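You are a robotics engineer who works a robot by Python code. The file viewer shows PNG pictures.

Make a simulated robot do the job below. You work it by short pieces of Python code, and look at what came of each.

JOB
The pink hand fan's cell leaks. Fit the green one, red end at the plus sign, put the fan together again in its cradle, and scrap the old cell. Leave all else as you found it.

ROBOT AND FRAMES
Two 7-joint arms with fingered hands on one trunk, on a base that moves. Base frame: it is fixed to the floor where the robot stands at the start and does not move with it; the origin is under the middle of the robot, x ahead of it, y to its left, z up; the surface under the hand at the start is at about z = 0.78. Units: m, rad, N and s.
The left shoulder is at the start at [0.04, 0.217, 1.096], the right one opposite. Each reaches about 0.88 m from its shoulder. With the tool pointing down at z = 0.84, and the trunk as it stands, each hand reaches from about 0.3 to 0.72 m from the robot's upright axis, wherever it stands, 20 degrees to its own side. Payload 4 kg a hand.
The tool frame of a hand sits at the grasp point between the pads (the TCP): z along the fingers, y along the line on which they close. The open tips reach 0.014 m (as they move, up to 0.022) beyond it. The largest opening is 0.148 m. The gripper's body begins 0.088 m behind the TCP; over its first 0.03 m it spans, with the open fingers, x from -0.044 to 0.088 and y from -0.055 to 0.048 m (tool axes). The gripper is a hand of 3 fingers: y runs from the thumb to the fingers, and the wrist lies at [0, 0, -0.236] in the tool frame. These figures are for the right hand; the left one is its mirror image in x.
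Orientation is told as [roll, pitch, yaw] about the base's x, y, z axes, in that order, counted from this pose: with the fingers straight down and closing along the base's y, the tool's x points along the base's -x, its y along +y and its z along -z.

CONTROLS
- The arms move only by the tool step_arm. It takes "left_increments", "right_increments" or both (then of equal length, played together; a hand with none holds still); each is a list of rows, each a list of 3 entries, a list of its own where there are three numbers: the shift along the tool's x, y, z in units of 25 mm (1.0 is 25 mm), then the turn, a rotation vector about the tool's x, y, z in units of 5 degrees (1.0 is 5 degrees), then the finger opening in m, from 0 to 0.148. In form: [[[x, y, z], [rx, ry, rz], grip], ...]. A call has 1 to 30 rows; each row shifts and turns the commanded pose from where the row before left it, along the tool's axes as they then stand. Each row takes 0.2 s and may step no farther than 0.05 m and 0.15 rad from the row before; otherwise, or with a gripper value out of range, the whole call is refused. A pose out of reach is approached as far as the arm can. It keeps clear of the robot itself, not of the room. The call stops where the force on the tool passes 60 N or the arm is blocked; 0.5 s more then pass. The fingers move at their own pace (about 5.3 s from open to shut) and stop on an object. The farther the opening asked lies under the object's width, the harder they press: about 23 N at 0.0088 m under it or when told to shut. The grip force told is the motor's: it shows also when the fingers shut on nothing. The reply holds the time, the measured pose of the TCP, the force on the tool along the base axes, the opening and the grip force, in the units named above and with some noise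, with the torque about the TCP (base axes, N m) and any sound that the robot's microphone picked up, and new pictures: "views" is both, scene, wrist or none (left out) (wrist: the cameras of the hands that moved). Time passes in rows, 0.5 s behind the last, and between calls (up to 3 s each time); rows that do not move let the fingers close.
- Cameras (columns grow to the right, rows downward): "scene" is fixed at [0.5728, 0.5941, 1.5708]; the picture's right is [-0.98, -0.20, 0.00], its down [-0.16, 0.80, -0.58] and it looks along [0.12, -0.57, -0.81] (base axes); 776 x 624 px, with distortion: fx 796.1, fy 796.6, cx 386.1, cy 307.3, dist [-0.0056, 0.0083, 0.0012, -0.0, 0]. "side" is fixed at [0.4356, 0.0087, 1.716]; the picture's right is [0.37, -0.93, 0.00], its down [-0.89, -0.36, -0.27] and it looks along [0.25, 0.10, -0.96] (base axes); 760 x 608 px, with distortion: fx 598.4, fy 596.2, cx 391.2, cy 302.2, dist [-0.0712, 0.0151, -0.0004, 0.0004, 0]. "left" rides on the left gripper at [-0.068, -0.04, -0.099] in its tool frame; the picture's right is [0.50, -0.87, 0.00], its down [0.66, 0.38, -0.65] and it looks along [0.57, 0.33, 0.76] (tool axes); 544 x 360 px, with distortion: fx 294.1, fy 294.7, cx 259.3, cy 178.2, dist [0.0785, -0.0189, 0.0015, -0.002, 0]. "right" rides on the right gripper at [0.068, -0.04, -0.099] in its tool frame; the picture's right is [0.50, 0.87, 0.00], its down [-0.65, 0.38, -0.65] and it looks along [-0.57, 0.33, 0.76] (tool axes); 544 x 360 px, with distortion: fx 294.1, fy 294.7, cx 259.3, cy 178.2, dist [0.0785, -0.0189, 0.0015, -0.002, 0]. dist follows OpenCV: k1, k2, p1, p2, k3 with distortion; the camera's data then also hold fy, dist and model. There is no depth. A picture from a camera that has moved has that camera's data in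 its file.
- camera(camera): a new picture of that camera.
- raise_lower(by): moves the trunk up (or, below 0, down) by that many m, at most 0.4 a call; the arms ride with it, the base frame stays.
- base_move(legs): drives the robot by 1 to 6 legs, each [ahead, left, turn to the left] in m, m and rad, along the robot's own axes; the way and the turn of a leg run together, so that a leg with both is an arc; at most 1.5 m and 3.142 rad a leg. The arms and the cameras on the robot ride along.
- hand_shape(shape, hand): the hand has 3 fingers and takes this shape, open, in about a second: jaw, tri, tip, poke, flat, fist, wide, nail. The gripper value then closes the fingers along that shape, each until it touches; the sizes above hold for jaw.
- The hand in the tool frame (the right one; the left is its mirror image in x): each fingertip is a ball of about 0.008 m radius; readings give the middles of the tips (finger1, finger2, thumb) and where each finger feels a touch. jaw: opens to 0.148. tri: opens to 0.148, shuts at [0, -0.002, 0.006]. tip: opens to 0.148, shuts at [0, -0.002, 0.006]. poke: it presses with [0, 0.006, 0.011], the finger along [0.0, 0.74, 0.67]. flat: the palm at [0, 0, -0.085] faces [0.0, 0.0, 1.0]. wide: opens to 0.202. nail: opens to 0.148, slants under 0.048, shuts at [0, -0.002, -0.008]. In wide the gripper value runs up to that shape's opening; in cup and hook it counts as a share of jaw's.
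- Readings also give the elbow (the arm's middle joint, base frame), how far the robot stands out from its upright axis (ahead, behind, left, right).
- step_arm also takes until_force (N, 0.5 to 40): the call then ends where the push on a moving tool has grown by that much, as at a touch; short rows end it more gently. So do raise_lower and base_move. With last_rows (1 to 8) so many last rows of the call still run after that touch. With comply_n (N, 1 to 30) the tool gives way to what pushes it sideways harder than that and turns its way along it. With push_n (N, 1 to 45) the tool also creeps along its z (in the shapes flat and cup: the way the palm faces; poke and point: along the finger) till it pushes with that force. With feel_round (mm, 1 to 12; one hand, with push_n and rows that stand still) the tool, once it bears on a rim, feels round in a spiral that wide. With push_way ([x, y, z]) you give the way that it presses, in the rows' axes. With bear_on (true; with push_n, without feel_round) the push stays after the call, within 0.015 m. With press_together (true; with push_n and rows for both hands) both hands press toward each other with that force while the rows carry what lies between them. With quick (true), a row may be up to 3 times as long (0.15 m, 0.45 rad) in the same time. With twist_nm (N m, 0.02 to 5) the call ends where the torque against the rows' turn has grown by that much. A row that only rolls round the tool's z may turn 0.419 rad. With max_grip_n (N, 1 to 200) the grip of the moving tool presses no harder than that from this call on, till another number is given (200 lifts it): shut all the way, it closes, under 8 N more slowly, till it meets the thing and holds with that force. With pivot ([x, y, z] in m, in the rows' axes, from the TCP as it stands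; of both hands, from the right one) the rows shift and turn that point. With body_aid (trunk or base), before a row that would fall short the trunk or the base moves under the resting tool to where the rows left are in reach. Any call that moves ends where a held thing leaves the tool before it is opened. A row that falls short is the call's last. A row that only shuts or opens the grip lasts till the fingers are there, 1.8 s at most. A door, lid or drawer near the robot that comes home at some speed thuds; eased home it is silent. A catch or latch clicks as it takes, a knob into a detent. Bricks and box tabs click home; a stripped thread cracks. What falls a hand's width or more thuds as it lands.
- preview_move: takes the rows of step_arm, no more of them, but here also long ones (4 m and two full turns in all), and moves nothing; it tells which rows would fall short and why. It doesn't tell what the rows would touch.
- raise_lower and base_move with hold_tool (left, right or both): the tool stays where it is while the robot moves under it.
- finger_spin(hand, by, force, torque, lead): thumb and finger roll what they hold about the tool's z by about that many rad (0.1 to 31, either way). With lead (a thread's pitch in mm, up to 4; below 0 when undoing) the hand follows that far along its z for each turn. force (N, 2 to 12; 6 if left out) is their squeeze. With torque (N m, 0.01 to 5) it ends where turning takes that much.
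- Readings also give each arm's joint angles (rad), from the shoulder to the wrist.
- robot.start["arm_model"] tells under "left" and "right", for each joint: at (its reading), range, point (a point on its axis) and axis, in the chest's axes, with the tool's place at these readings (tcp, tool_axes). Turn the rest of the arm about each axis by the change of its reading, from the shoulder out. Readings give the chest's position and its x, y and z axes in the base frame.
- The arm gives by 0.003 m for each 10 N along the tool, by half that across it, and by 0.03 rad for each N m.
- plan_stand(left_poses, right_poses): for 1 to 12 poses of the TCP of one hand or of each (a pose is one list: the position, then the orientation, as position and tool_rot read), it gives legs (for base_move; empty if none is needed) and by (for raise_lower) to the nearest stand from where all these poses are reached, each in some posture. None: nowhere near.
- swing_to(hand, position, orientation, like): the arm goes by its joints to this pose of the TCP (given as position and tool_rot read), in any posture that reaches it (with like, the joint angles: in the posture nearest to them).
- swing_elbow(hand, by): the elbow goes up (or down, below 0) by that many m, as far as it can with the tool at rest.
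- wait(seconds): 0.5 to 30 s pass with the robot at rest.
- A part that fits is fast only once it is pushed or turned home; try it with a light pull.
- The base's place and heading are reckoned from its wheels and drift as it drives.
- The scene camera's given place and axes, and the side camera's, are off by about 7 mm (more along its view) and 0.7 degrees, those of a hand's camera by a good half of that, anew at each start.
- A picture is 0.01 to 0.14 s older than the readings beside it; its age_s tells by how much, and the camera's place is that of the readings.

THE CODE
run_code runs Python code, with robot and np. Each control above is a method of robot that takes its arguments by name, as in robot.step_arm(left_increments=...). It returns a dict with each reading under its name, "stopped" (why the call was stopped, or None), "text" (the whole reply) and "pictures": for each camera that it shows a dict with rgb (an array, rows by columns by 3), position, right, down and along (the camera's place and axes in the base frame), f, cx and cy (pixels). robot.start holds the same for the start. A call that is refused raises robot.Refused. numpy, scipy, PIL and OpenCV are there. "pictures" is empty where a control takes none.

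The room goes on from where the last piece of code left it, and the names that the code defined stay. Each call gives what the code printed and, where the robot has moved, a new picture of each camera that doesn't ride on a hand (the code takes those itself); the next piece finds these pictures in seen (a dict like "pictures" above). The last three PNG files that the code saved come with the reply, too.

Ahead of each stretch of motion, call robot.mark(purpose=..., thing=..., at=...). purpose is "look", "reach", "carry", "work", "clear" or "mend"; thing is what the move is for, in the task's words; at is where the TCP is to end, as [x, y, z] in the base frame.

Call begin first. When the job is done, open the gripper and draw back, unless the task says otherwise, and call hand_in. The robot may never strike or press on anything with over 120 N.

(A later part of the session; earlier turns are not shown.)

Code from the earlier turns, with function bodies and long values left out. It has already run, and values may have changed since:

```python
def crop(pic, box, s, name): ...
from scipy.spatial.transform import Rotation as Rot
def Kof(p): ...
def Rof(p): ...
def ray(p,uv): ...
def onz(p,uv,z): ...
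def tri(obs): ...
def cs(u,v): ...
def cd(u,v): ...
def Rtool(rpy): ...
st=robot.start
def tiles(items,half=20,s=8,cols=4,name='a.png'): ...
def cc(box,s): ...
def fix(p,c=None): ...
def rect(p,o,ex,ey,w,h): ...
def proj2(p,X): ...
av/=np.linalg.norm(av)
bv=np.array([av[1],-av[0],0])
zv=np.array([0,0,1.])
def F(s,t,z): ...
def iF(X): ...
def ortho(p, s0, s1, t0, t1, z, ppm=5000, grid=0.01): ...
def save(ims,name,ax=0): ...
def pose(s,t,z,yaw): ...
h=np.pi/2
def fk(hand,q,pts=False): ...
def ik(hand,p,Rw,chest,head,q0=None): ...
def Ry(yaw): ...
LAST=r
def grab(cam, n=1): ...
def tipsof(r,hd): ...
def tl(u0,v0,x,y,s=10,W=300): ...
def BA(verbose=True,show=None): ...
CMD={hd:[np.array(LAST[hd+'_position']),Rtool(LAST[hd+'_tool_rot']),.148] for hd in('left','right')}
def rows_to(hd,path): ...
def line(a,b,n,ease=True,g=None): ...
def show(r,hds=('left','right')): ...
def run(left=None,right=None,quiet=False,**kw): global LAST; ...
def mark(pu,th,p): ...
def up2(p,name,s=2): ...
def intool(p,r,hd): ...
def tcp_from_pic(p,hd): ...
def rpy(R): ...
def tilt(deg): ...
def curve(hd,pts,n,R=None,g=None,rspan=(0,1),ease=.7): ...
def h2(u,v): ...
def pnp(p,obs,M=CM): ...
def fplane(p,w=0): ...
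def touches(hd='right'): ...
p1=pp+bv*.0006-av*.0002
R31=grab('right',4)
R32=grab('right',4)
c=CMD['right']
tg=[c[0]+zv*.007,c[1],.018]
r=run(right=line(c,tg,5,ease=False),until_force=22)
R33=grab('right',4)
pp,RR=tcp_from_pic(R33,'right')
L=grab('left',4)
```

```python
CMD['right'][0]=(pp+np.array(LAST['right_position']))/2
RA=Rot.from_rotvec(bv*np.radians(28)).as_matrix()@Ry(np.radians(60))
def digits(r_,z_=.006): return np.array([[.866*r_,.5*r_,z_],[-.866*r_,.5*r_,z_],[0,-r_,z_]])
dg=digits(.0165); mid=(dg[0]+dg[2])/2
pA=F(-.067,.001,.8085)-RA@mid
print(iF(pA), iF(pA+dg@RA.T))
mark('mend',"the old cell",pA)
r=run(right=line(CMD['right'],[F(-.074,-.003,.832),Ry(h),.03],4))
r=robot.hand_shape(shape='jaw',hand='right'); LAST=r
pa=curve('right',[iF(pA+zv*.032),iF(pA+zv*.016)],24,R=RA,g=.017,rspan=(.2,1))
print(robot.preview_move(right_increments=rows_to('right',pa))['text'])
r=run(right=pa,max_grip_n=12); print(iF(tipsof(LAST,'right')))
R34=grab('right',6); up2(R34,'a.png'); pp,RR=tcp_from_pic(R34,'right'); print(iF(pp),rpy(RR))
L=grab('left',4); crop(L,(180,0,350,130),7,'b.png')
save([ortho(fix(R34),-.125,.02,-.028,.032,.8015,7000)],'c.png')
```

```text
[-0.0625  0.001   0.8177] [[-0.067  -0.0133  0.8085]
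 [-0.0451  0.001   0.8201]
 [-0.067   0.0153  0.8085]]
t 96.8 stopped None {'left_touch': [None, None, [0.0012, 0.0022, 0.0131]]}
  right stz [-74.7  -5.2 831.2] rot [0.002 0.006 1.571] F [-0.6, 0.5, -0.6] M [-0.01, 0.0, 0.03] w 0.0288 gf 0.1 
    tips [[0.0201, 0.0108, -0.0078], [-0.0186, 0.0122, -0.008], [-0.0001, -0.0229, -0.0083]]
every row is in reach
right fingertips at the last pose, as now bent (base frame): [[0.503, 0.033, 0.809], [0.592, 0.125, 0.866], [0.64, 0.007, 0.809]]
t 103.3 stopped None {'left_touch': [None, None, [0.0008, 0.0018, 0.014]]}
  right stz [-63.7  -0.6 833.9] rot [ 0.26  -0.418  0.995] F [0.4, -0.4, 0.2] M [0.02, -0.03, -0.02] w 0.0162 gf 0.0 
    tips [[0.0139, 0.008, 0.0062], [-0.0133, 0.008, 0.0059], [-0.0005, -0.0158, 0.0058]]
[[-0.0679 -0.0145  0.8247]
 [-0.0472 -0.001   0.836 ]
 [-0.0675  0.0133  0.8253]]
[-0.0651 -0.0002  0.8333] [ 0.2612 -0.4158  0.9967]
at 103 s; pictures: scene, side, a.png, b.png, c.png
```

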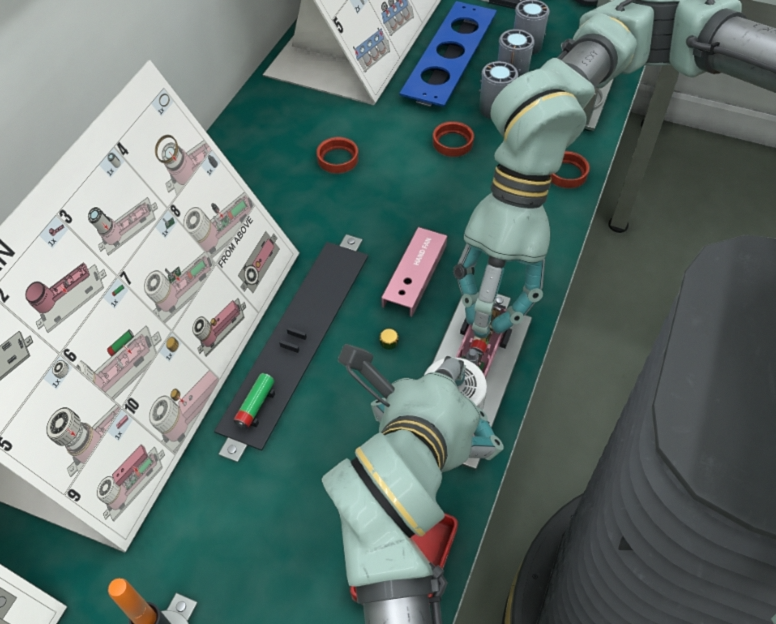

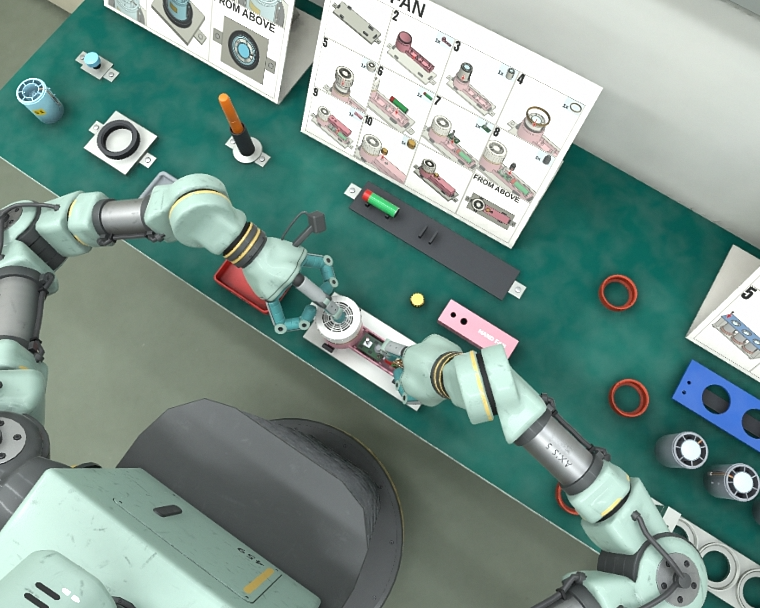

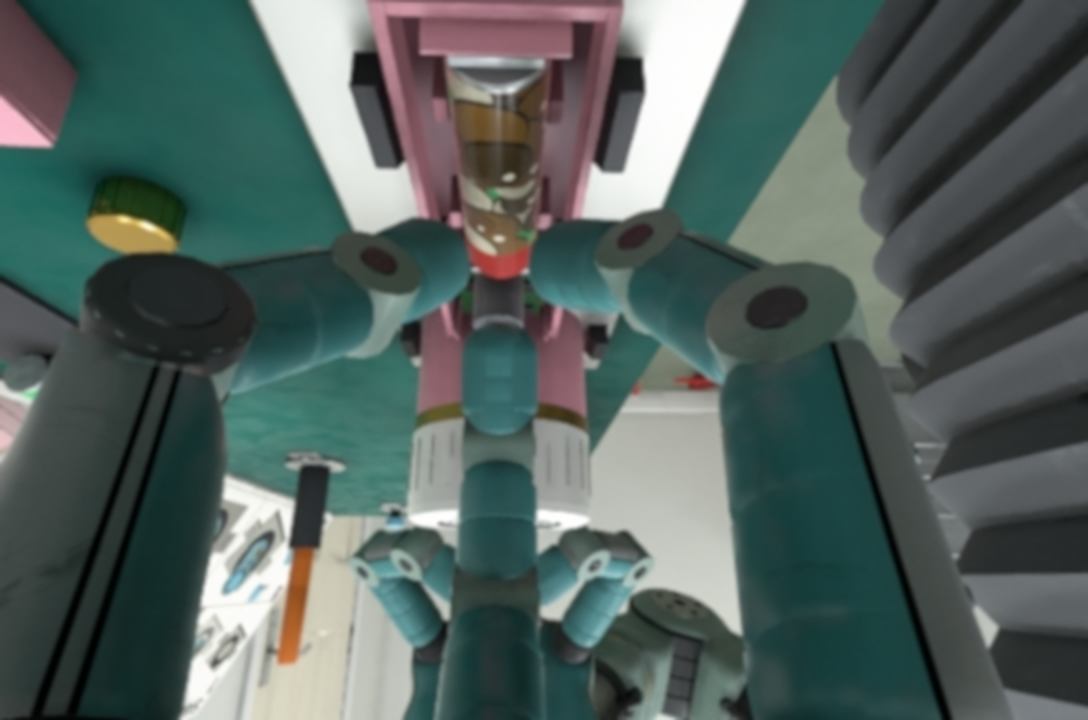

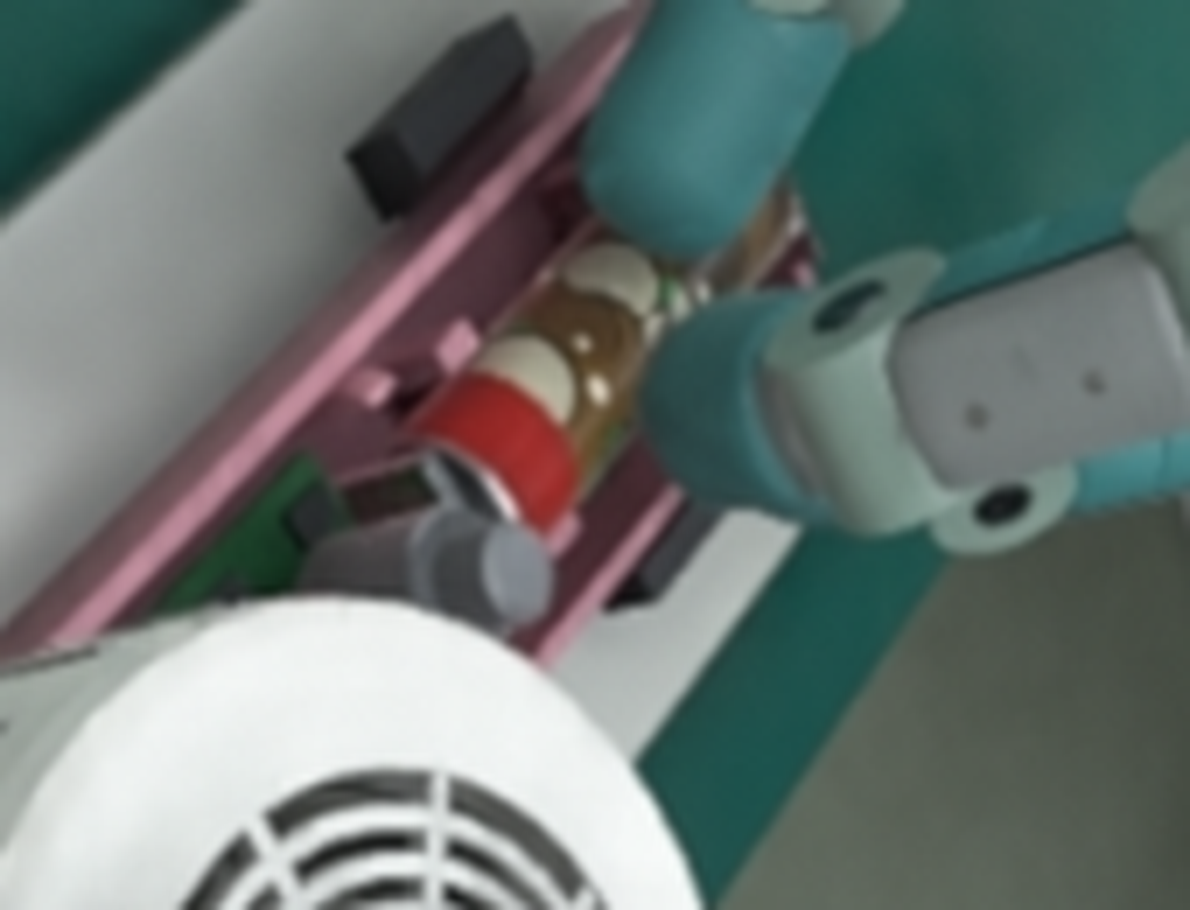

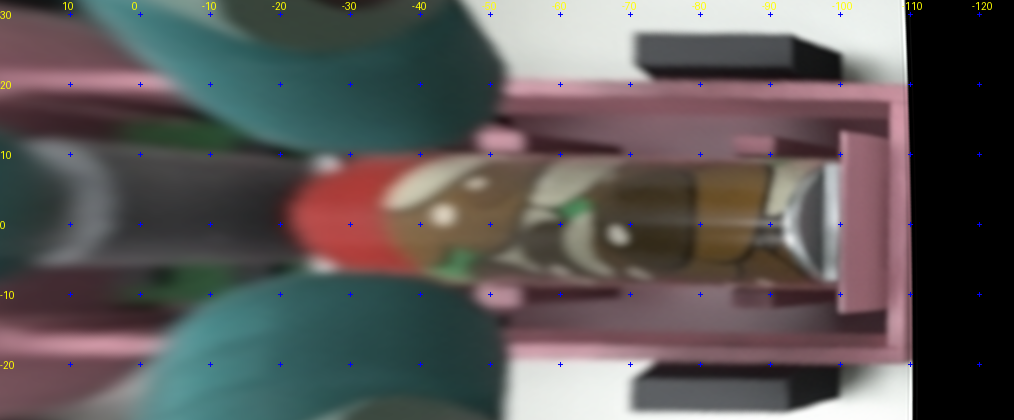

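```python
print(iF(LAST['right_elbow']))
assert LAST['right_elbow'][2]>.97
CMD['right'][0]=(pp+np.array(LAST['right_position']))/2
c=CMD['right']; p1=c[0]+bv*.0008+av*.001-zv*.0135
dn=(RA.T@-zv).tolist()
r=run(right=line(c,[p1,RA,.017],4)); touches()
r=run(right=[[p1,RA,.017]]*5,push_n=8,push_way=dn); touches(); print(iF(tipsof(LAST,'right')))
R35=grab('right',4); up2(R35,'a.png'); pp,RR=tcp_from_pic(R35,'right'); print(iF(pp),rpy(RR))
L=grab('left',4); crop(L,(180,0,350,130),7,'b.png')
```

```text
[-0.4384 -0.0814  1.0077]
t 104.6 stopped None {'left_touch': [None, None, [0.0012, 0.0021, 0.0149]], 'right_touch': [[0.0133, 0.0016, 0.0089], None, None]}
  right stz [-62.9   1.7 821.4] rot [ 0.26  -0.418  0.995] F [-0.4, 0.0, 0.1] M [-0.03, 0.0, -0.06] w 0.0162 gf 0.1 
    tips [[0.0139, 0.008, 0.0062], [-0.0133, 0.008, 0.0059], [-0.0005, -0.0158, 0.0058]]
  touch [-68.2  -6.4 808.5]
  touch None
  touch None
t 106.2 stopped None {'left_mean force': [-0.29, 1.36, 16.29], 'left_touch': [None, None, [0.0016, 0.0018, 0.0141]], 'right_mean force': [-0.6, -0.7, 6.07], 'right_touch': [[0.0153, 0.0061, 0.0104], None, [0.0019, -0.018, 0.0094]]}
  right stz [-62.3   1.  817.6] rot [ 0.26  -0.419  0.996] F [-0.6, -1.1, 8.8] M [-0.07, 0.02, 0.03] w 0.017 gf 0.0 
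    tips [[0.0137, 0.0071, 0.0057], [-0.0138, 0.0091, 0.0064], [-0.0004, -0.016, 0.0053]]
  touch [-66.5 -11.9 803.6]
  touch None
  touch [-67.2  15.7 804.3]
[[-0.067  -0.0119  0.8087]
 [-0.0447 -0.      0.8197]
 [-0.0665  0.0151  0.8093]]
[-0.0625  0.0002  0.8165] [ 0.2581 -0.4173  0.9975]
at 106 s; pictures: scene, side, a.png, b.png
```

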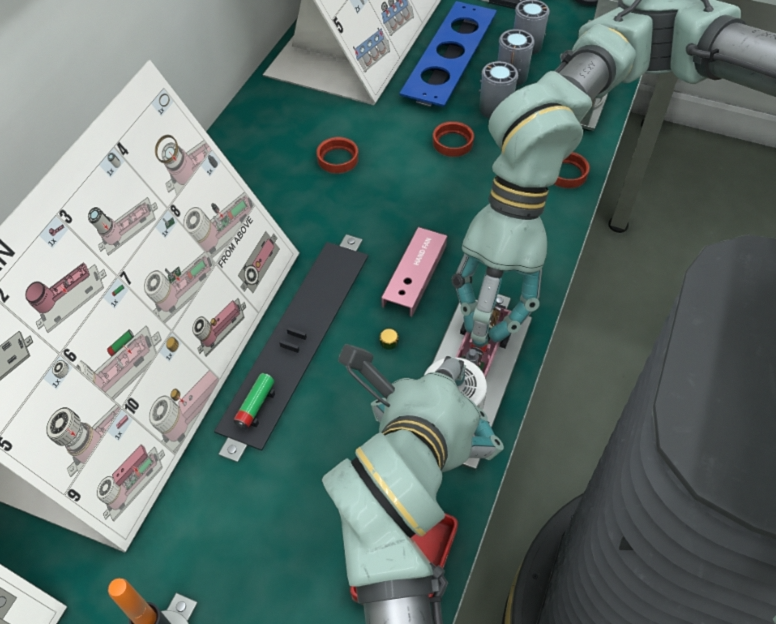

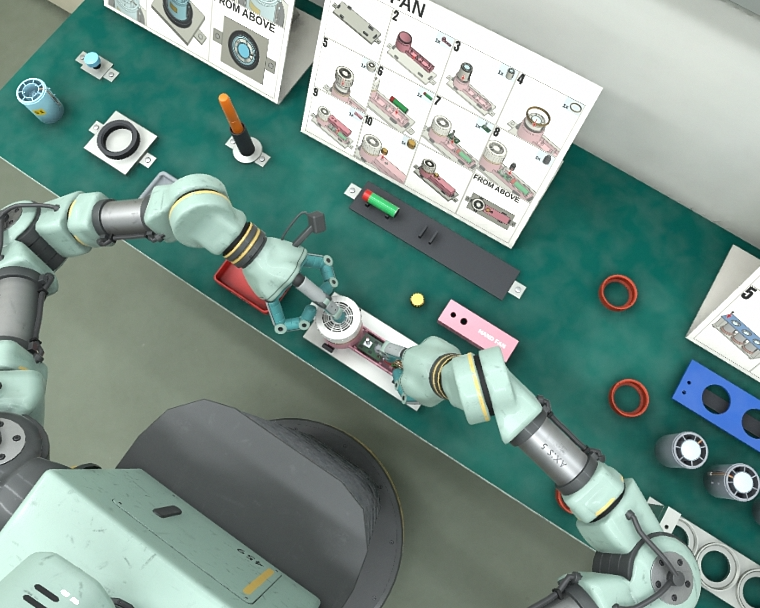

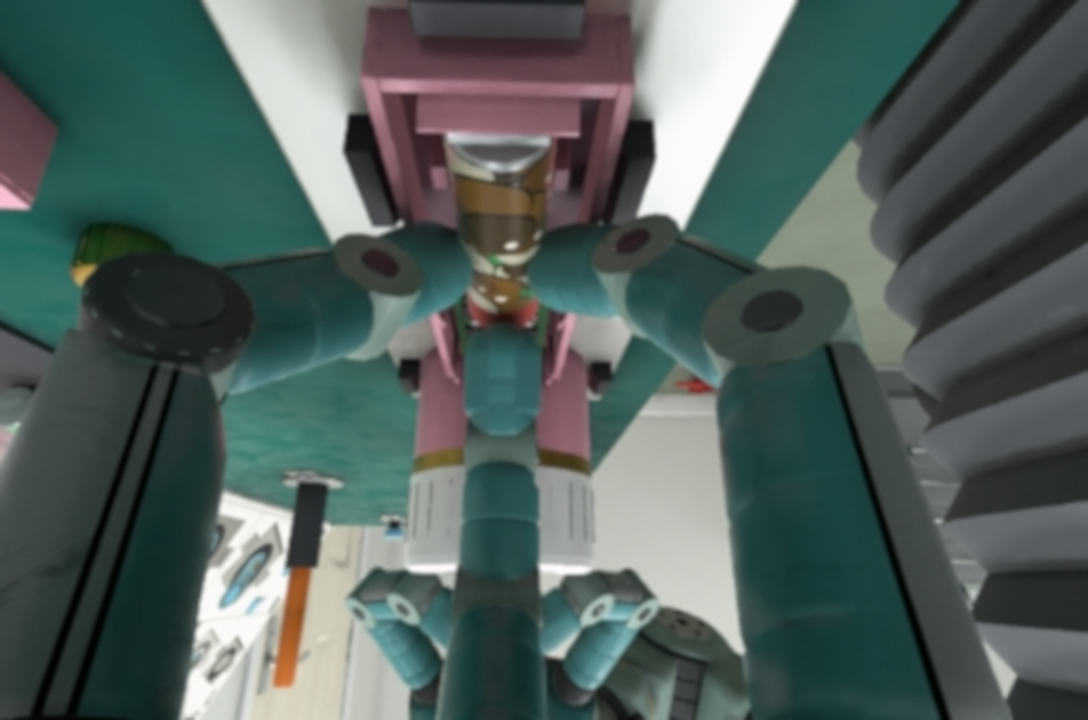

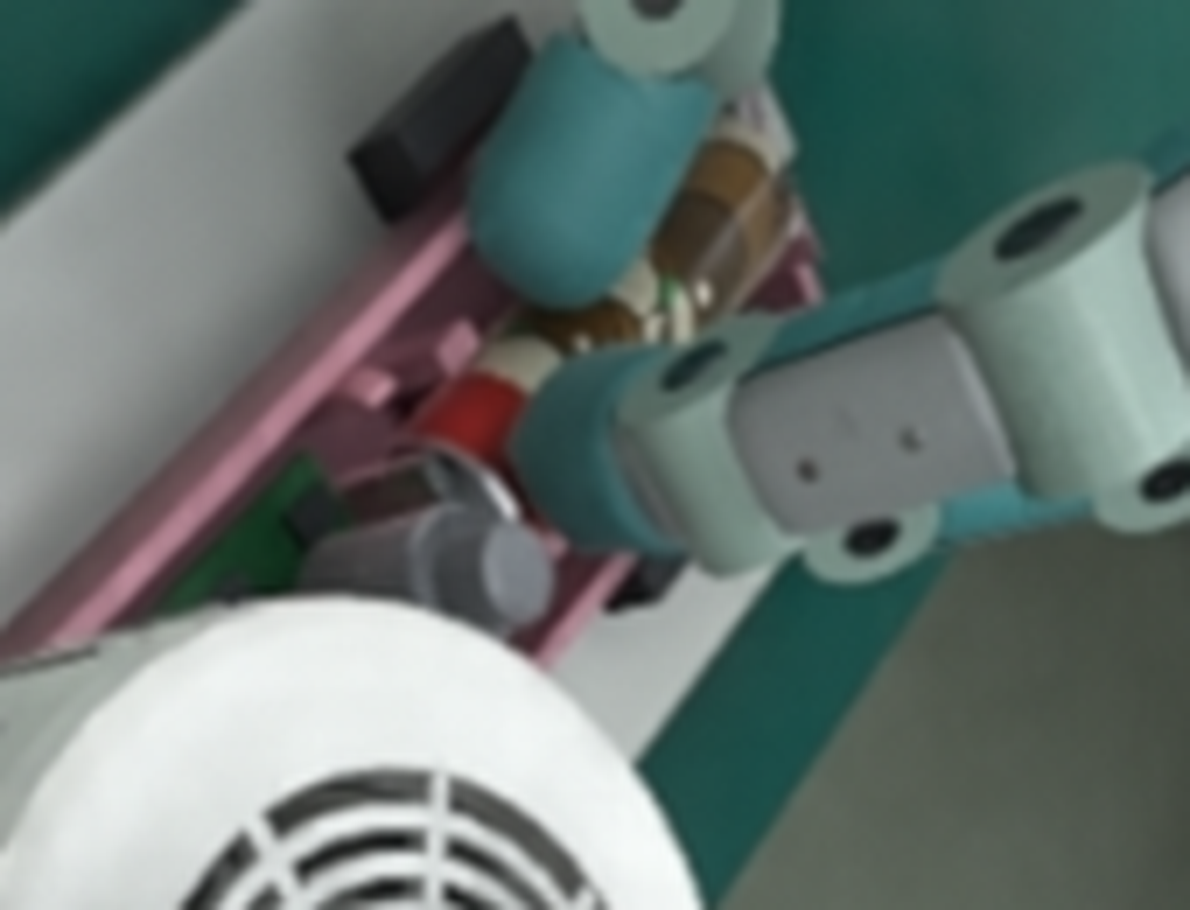

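```python
c=CMD['right']
r=run(right=[[c[0],c[1],.009]]*3,max_grip_n=10); touches(); print(iF(tipsof(LAST,'right')))
R36=grab('right',4); up2(R36,'a.png'); pp,RR=tcp_from_pic(R36,'right'); print(iF(pp),rpy(RR))
L=grab('left',4); crop(L,(180,0,350,130),7,'b.png')
```

```text
t 107.1 stopped None {'left_mean force': [-0.51, 1.42, 16.34], 'left_touch': [None, None, [0.0003, 0.0022, 0.0138]], 'right_mean force': [-1.2, -1.0, 7.69], 'right_touch': [[0.0109, 0.0028, 0.0103], [-0.0036, 0.0046, 0.0108], [0.0043, -0.009, 0.0064]]}
  right stz [-62.2   1.4 817.4] rot [ 0.262 -0.42   0.995] F [-0.9, -0.7, 8.0] M [0.03, -0.03, -0.02] w 0.0163 gf 10.7 
    tips [[0.0111, 0.0086, 0.0061], [-0.0066, 0.0039, 0.002], [-0.0003, -0.0117, 0.0035]]
  touch [-64.5  -6.4 804.5]
  touch [-52.4  -0.8 810.4]
  touch [-66.5   7.1 807.9]
[[-0.0641 -0.0116  0.8095]
 [-0.0545  0.0013  0.8192]
 [-0.0655  0.0117  0.8117]]
[-0.0628  0.0006  0.8167] [ 0.2604 -0.4206  0.9972]
at 107 s; pictures: scene, side, a.png, b.png
```

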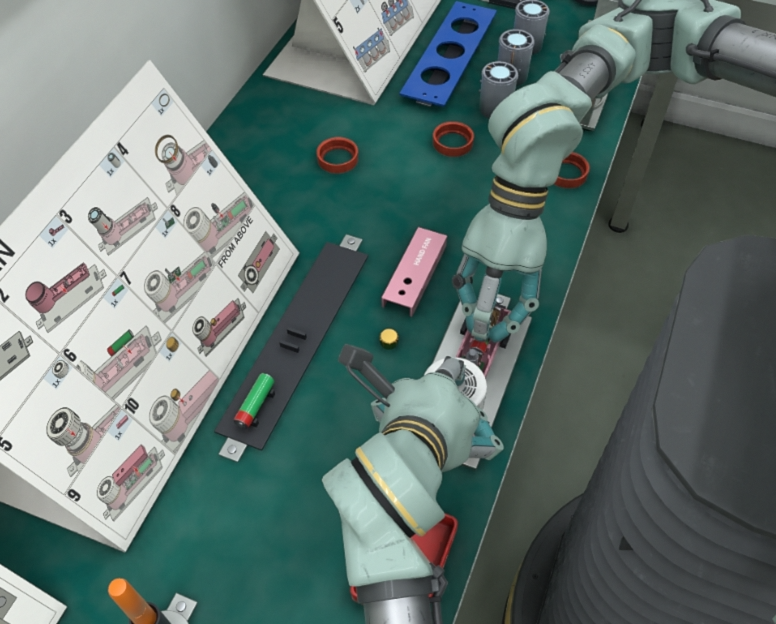

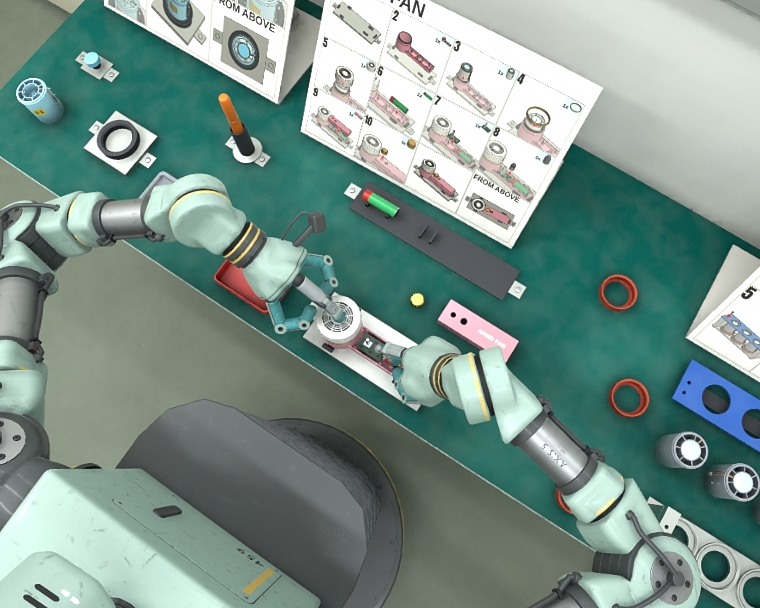

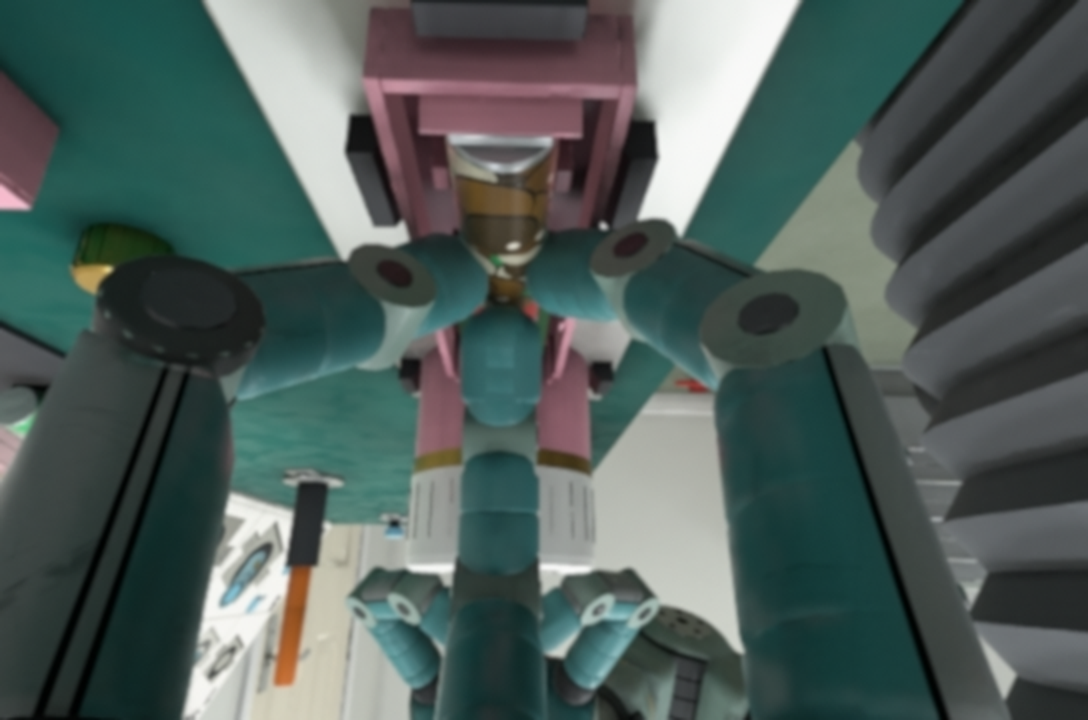

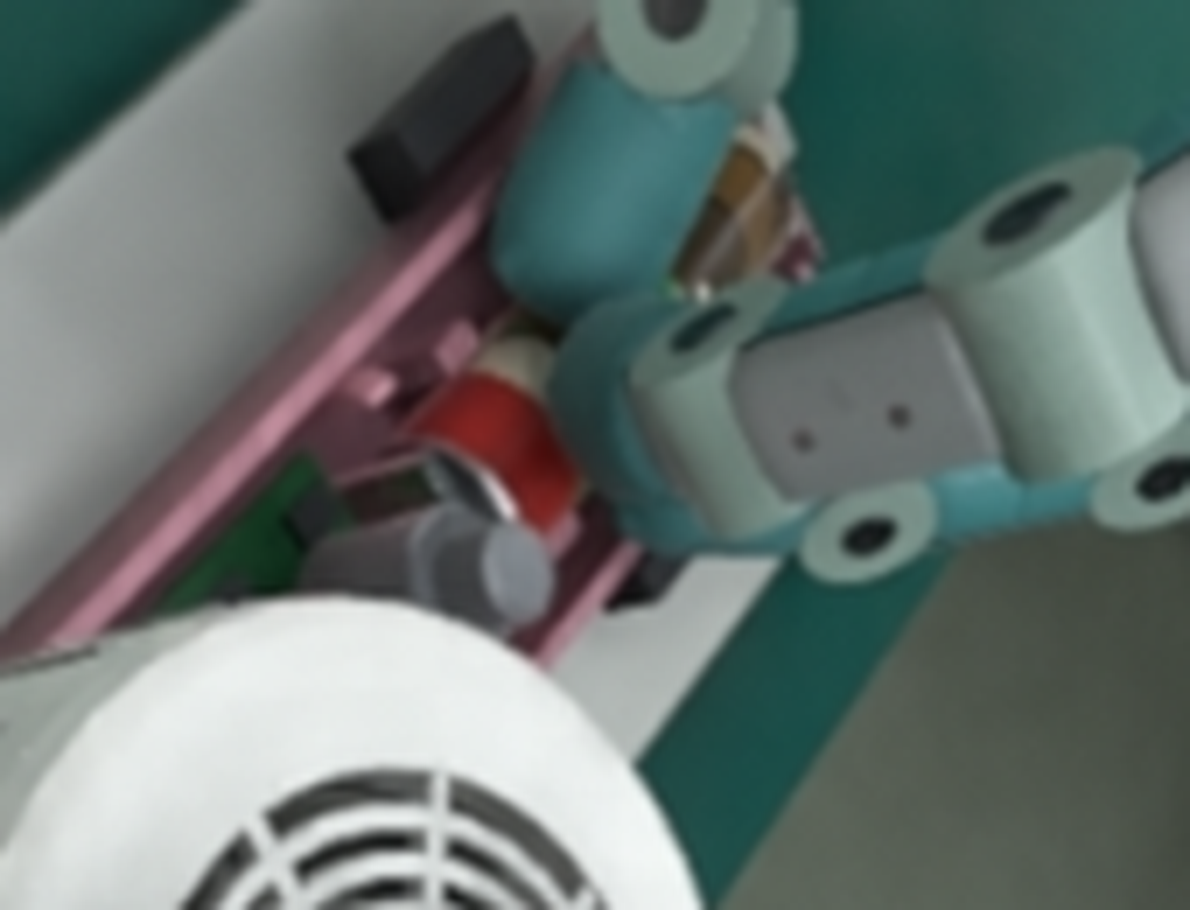

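```python
LOG=[]
_run=run
def run(*a,**k):
    r=_run(*a,**k); LOG.append(r)
    ex={x:r[x] for x in r if x not in st and not any(y in x for y in('touch','mean','allow'))}
    if ex: print('  EXTRA',ex)
    return r
print([k for k in LAST if k not in st])
CMD['right'][0]=(pp+np.array(LAST['right_position']))/2-zv*.002
RB=Rot.from_rotvec(-bv*np.radians(13)).as_matrix()@Ry(np.radians(120))
dg=digits(.020,-.008); mid=(dg[1]+dg[2])/2
pB=F(-.0715,.001,.8093)-RB@mid
print(iF(pB), iF(pB+dg@RB.T))
mark('mend',"the old cell",pB)
c=iF(CMD['right'][0])
pa=curve('right',[(c[0]-.001,c[1],c[2]+.012),(-.076,0,.838)],9,R=Ry(h),g=.024,rspan=(.25,1))
r=run(right=pa)
r=robot.hand_shape(shape='nail',hand='right'); LAST=r
pa=curve('right',[iF(pB+zv*.028),iF(pB+zv*.012)],22,R=RB,g=.0245,rspan=(.3,1))
print(robot.preview_move(right_increments=rows_to('right',pa))['text'])
r=run(right=pa); print(iF(tipsof(LAST,'right')))
R37=grab('right',6); up2(R37,'a.png'); pp,RR=tcp_from_pic(R37,'right'); print(iF(pp),rpy(RR))
L37=grab('left',4); crop(L37,(180,0,350,130),7,'b.png')
save([ortho(fix(R37),-.125,.02,-.028,.032,z,7000) for z in(.8018,.8055)],'c.png')
```

```text
['left_mean force', 'left_still pressing with', 'left_touch', 'right_mean force', 'right_touch', "right joints allow a turn about the tool's z of"]
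[-0.083   0.001   0.8038] [[-0.1007  0.001   0.816 ]
 [-0.0715 -0.0163  0.8093]
 [-0.0715  0.0183  0.8093]]
t 109.9 stopped None {'left_touch': [None, None, [0.0012, 0.0022, 0.014]]}
  right stz [-75.6  -0.4 836. ] rot [-0.001 -0.004  1.568] F [0.4, -0.3, 0.5] M [-0.02, 0.06, -0.03] w 0.0241 gf 0.0 
    tips [[0.0186, 0.0101, 0.0059], [-0.0167, 0.0099, 0.006], [-0.0002, -0.0197, 0.0059]]
  EXTRA {'left_still pressing with': 16}
every row is in reach
right fingertips at the last pose, as now bent (base frame): [[0.56, -0.045, 0.827], [0.513, 0.084, 0.799], [0.652, 0.058, 0.799]]
t 117.7 stopped None {'left_touch': [None, None, [0.0011, 0.001, 0.0147]]}
  right stz [-81.2  -0.2 814. ] rot [0.117 0.194 2.103] F [-1.3, 0.4, -0.2] M [0.03, -0.04, -0.01] w 0.0244 gf 0.0 
    tips [[0.017, 0.01, -0.0079], [-0.017, 0.0097, -0.0075], [0.0004, -0.0212, -0.0082]]
  EXTRA {'left_still pressing with': 16}
[[-0.0986 -0.0004  0.8261]
 [-0.0698 -0.0171  0.8191]
 [-0.0694  0.0184  0.8196]]
[-0.0823  0.0003  0.8148] [0.1164 0.194  2.1036]
at 118 s; pictures: scene, side, a.png, b.png, c.png
```

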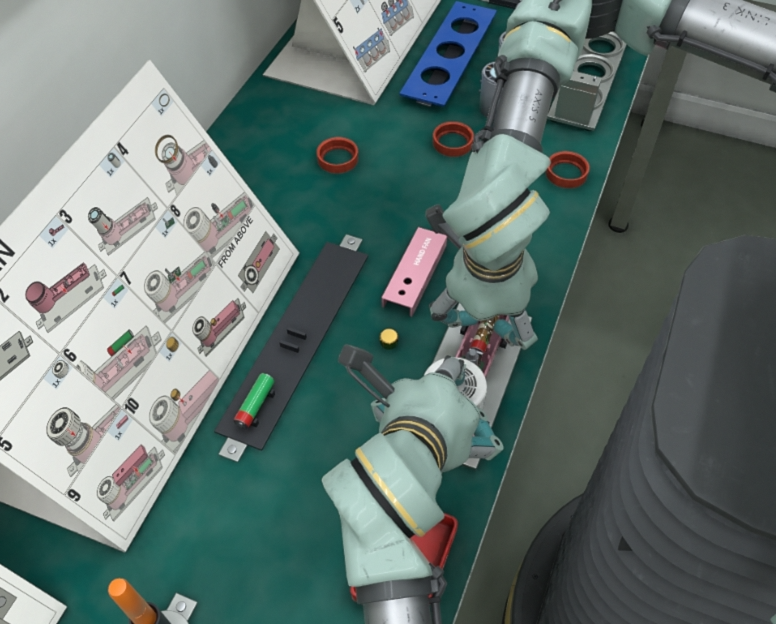

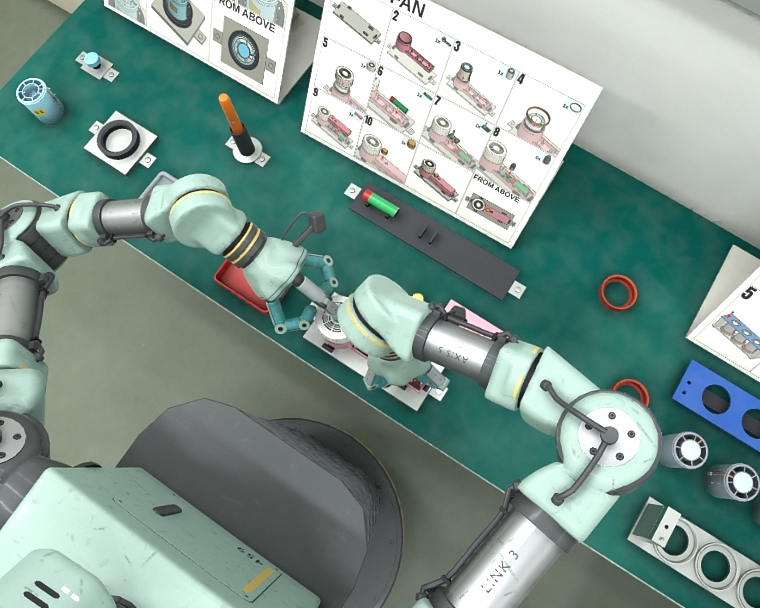

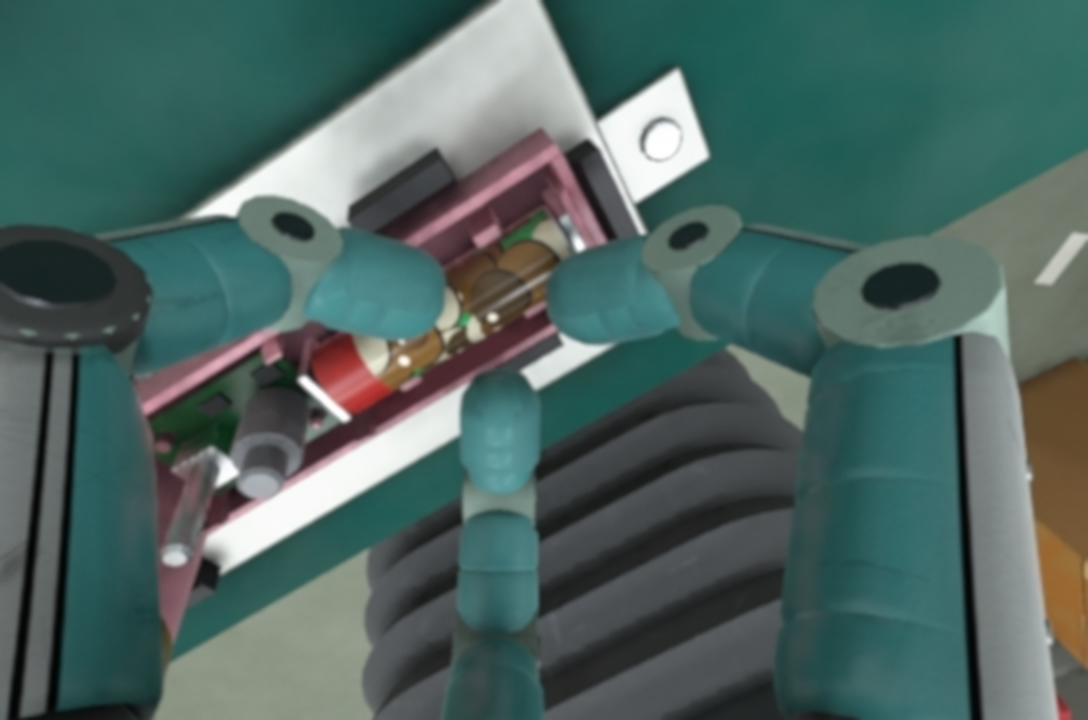

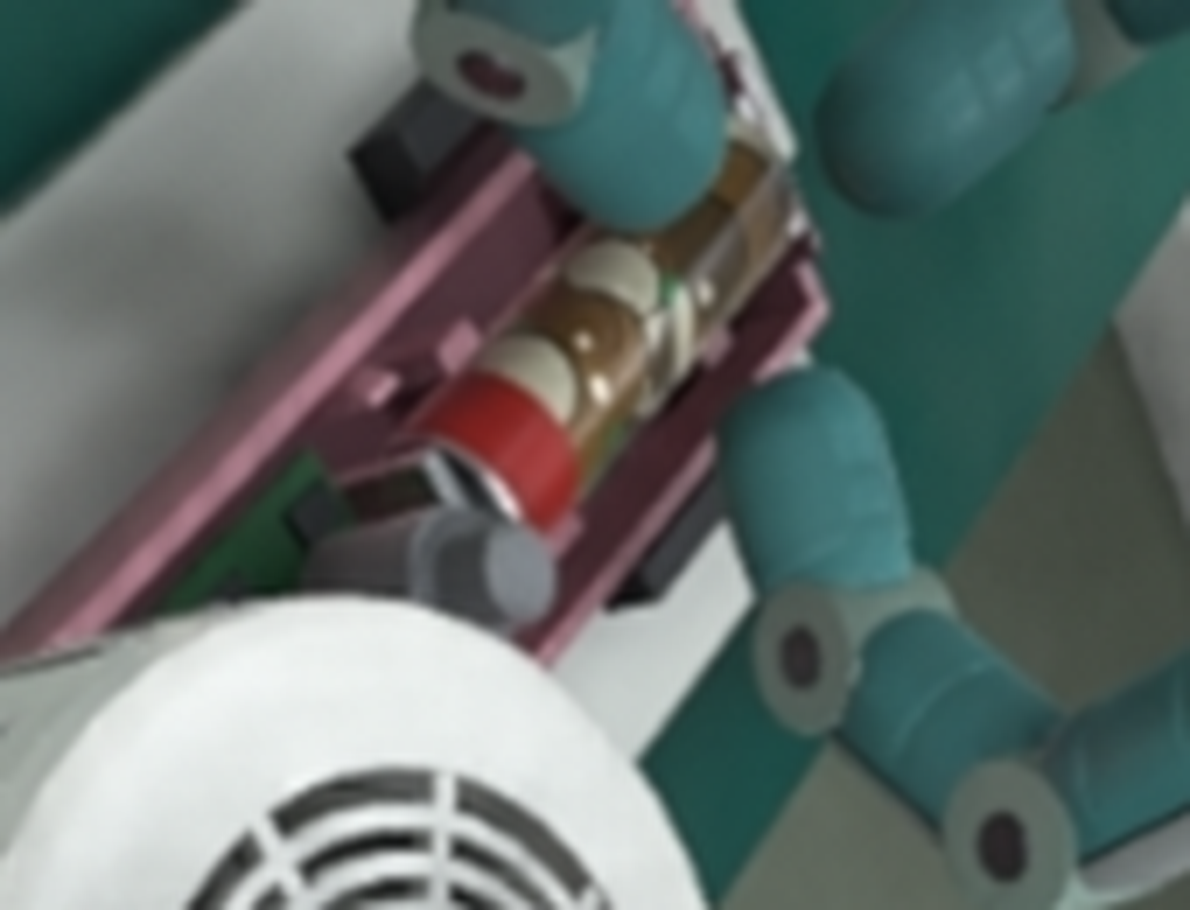

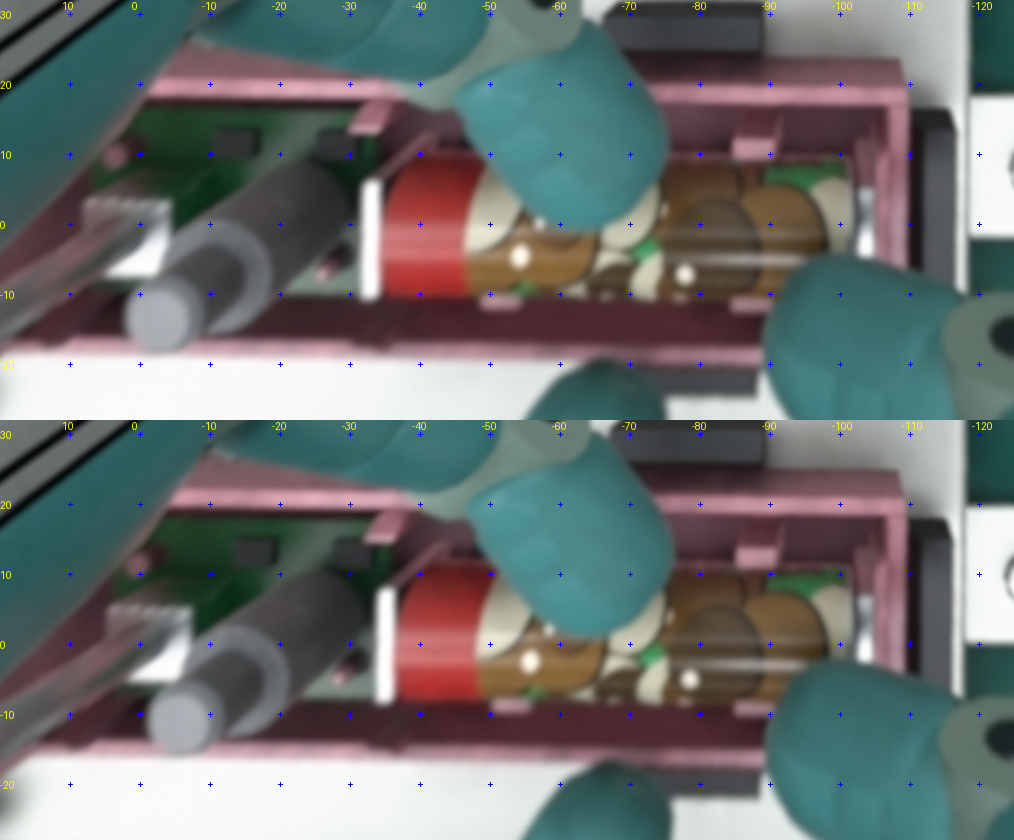

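```python
CMD['right'][0]=pp.copy()
c=CMD['right']; p1=c[0]-av*.0017-zv*.0075
dn=(RB.T@-zv).tolist()
r=run(right=line(c,[p1,RB,.0245],3)); touches()
r=run(right=[[p1,RB,.0245]]*5,push_n=5,push_way=dn); touches(); print(iF(tipsof(LAST,'right')))
R38=grab('right',4); up2(R38,'a.png'); pp,RR=tcp_from_pic(R38,'right'); print(iF(pp),rpy(RR))
L=grab('left',4); crop(L,(180,0,350,130),7,'b.png')
```

```text
t 118.8 stopped None {'left_touch': [None, None, [0.0016, 0.002, 0.014]]}
  right stz [-83.2  -0.2 806.3] rot [0.113 0.194 2.103] F [0.2, -0.4, -0.9] M [-0.04, -0.01, -0.05] w 0.0244 gf 0.1 
    tips [[0.017, 0.01, -0.0079], [-0.017, 0.0097, -0.0075], [0.0004, -0.0212, -0.0082]]
  EXTRA {'left_still pressing with': 16}
t 119.9 stopped None {'left_mean force': [-0.21, 0.15, 16.45], 'left_touch': [None, None, [0.001, 0.002, 0.0132]], 'right_mean force': [-0.31, -0.46, 3.23], 'right_touch': [[0.012, 0.008, -0.0027], None, None]}
  right stz [-83.6   0.4 804.6] rot [0.113 0.194 2.103] F [0.3, -0.3, 5.0] M [-0.07, 0.01, 0.02] w 0.0256 gf 0.1 
    tips [[0.0167, 0.01, -0.0087], [-0.017, 0.0097, -0.0075], [0.0004, -0.0212, -0.0082]]
  EXTRA {'left_still pressing with': 16}
  touch [-97.1  -0.6 810.4]
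  touch None
  touch None
[[-0.1007  0.      0.8174]
 [-0.0723 -0.0165  0.8097]
 [-0.0719  0.0189  0.8103]]
[-0.0841  0.0016  0.8061] [0.1158 0.1953 2.1035]
at 120 s; pictures: scene, side, a.png, b.png
```

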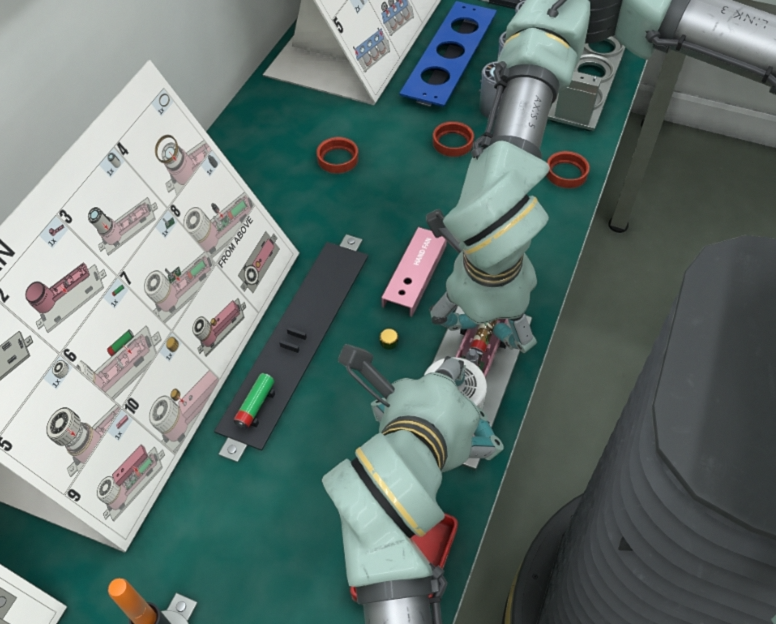

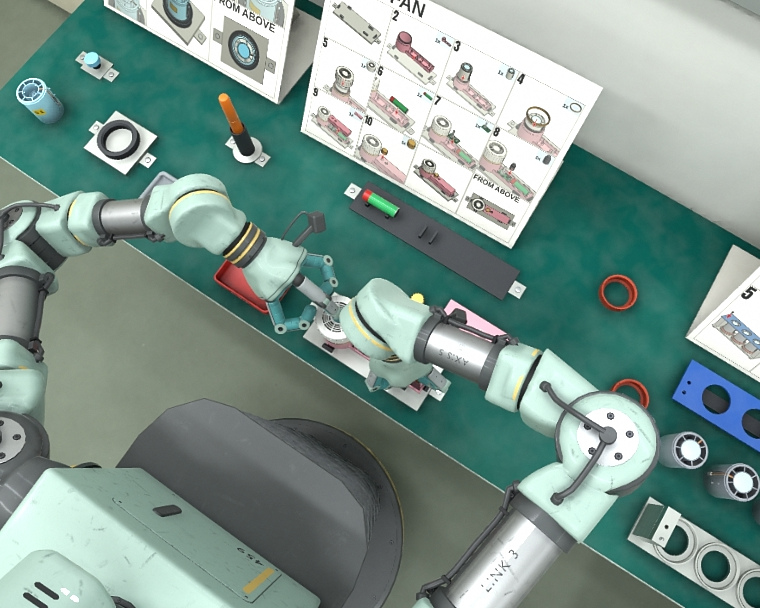

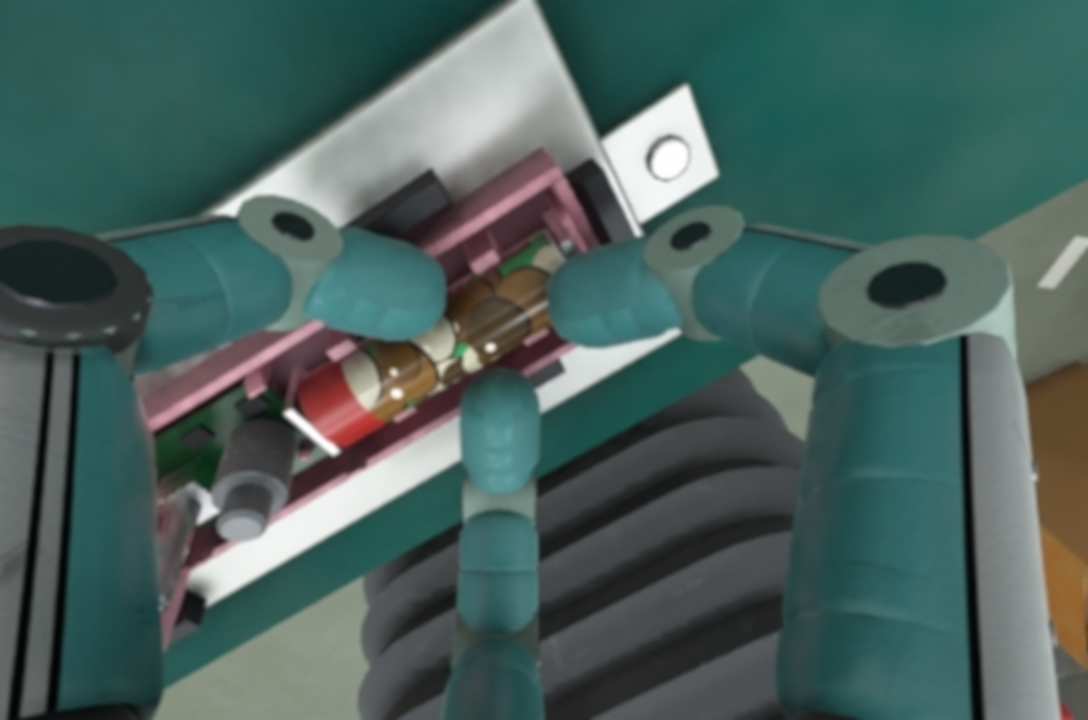

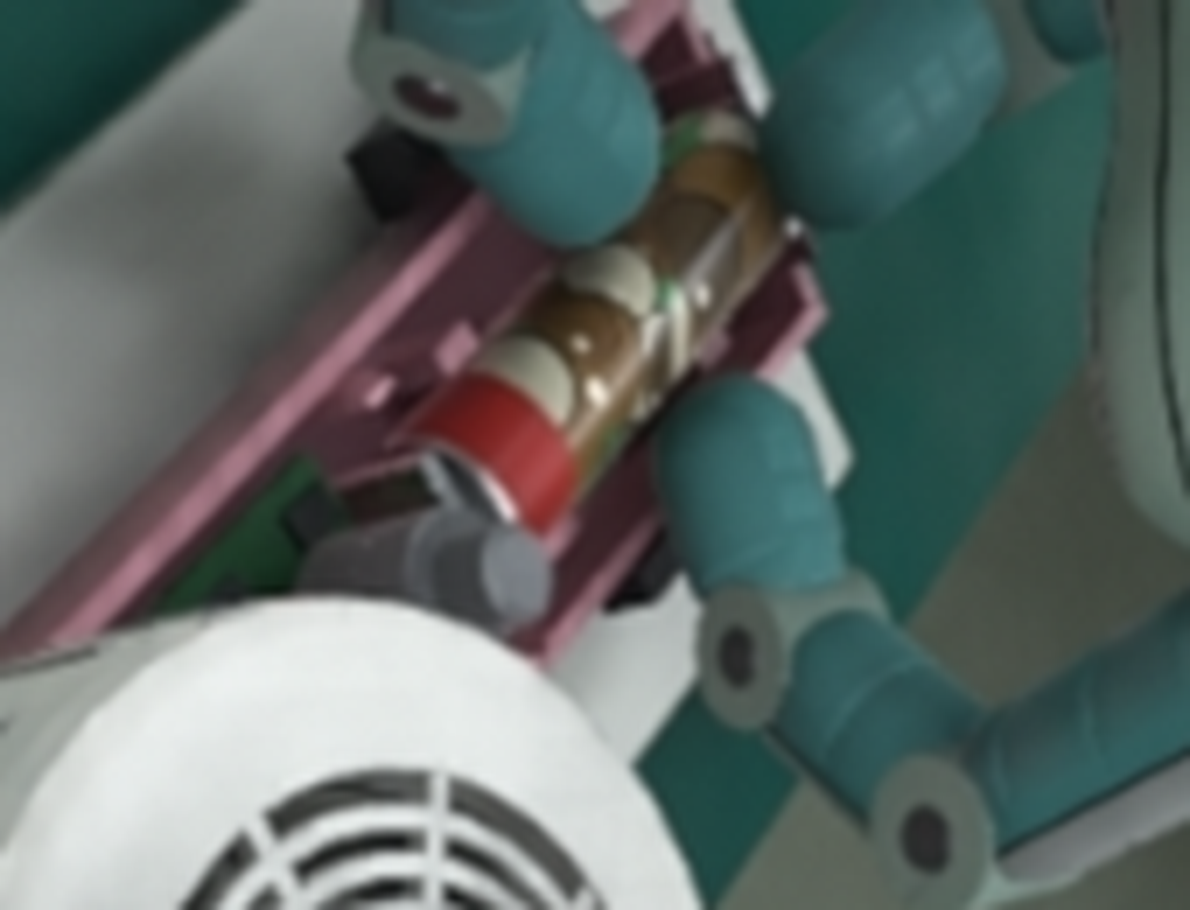

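```python
pm=(pp+np.array(LAST['right_position']))/2
CMD['right'][0]=pm-zv*.0015
ft=np.array(LAST['right_fingertips']); mid=(ft[1]+ft[2])/2
RB2=Rot.from_rotvec(-bv*np.radians(18)).as_matrix()@Ry(np.radians(120))
pw=pm+RB@mid; print(iF(pw))
tg=[F(-.070,.0006,.8100)-RB2@mid,RB2,.0245]
dn=(RB2.T@-zv).tolist()
r=run(right=line(CMD['right'],tg,3)); touches()
r=run(right=[tg]*4,push_n=5,push_way=dn); touches(); print(iF(tipsof(LAST,'right')))
R39=grab('right',4); up2(R39,'a.png'); pp,RR=tcp_from_pic(R39,'right'); print(iF(pp),rpy(RR))
L=grab('left',4); crop(L,(180,0,350,130),7,'b.png')
```

```text
[-0.0723  0.0018  0.8108]
t 121.0 stopped None {'left_touch': [None, None, [0.0005, 0.0027, 0.014]], 'right_touch': [[0.0139, 0.0092, 0.0003], None, None]}
  right stz [-80.5  -0.2 806.1] rot [0.158 0.27  2.114] F [1.1, -0.3, 3.0] M [-0.04, 0.02, 0.02] w 0.0245 gf 0.1 
    tips [[0.0192, 0.01, -0.0069], [-0.017, 0.0097, -0.0075], [0.0004, -0.0212, -0.0082]]
  EXTRA {'left_still pressing with': 16}
  touch [-96.4  -1.3 810.9]
  touch None
  touch None
t 122.1 stopped None {'left_mean force': [-0.51, -0.1, 16.3], 'left_touch': [None, None, [0.0, 0.0013, 0.0137]], 'right_mean force': [-0.12, -0.01, 3.31], 'right_touch': [[0.0146, 0.0079, 0.0004], [-0.0228, 0.0074, -0.0019], [-0.0035, -0.0239, -0.0013]]}
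  right stz [-81.3  -0.8 805.5] rot [0.157 0.268 2.114] F [-1.1, 0.4, 3.8] M [0.01, 0.02, -0.02] w 0.0248 gf 0.0 
    tips [[0.0178, 0.011, -0.0083], [-0.0174, 0.0099, -0.0089], [0.0001, -0.02, -0.0082]]
  EXTRA {'left_still pressing with': 16}
  touch [-97.2  -0.4 810.2]
  touch [-65.4 -18.6 802.4]
  touch [-66.7  18.2 802.2]
[[-0.0987 -0.0015  0.8198]
 [-0.0689 -0.0181  0.8109]
 [-0.0694  0.0166  0.8103]]
[-0.0812 -0.0006  0.8048] [0.1563 0.2696 2.1137]
at 122 s; pictures: scene, side, a.png, b.png
```

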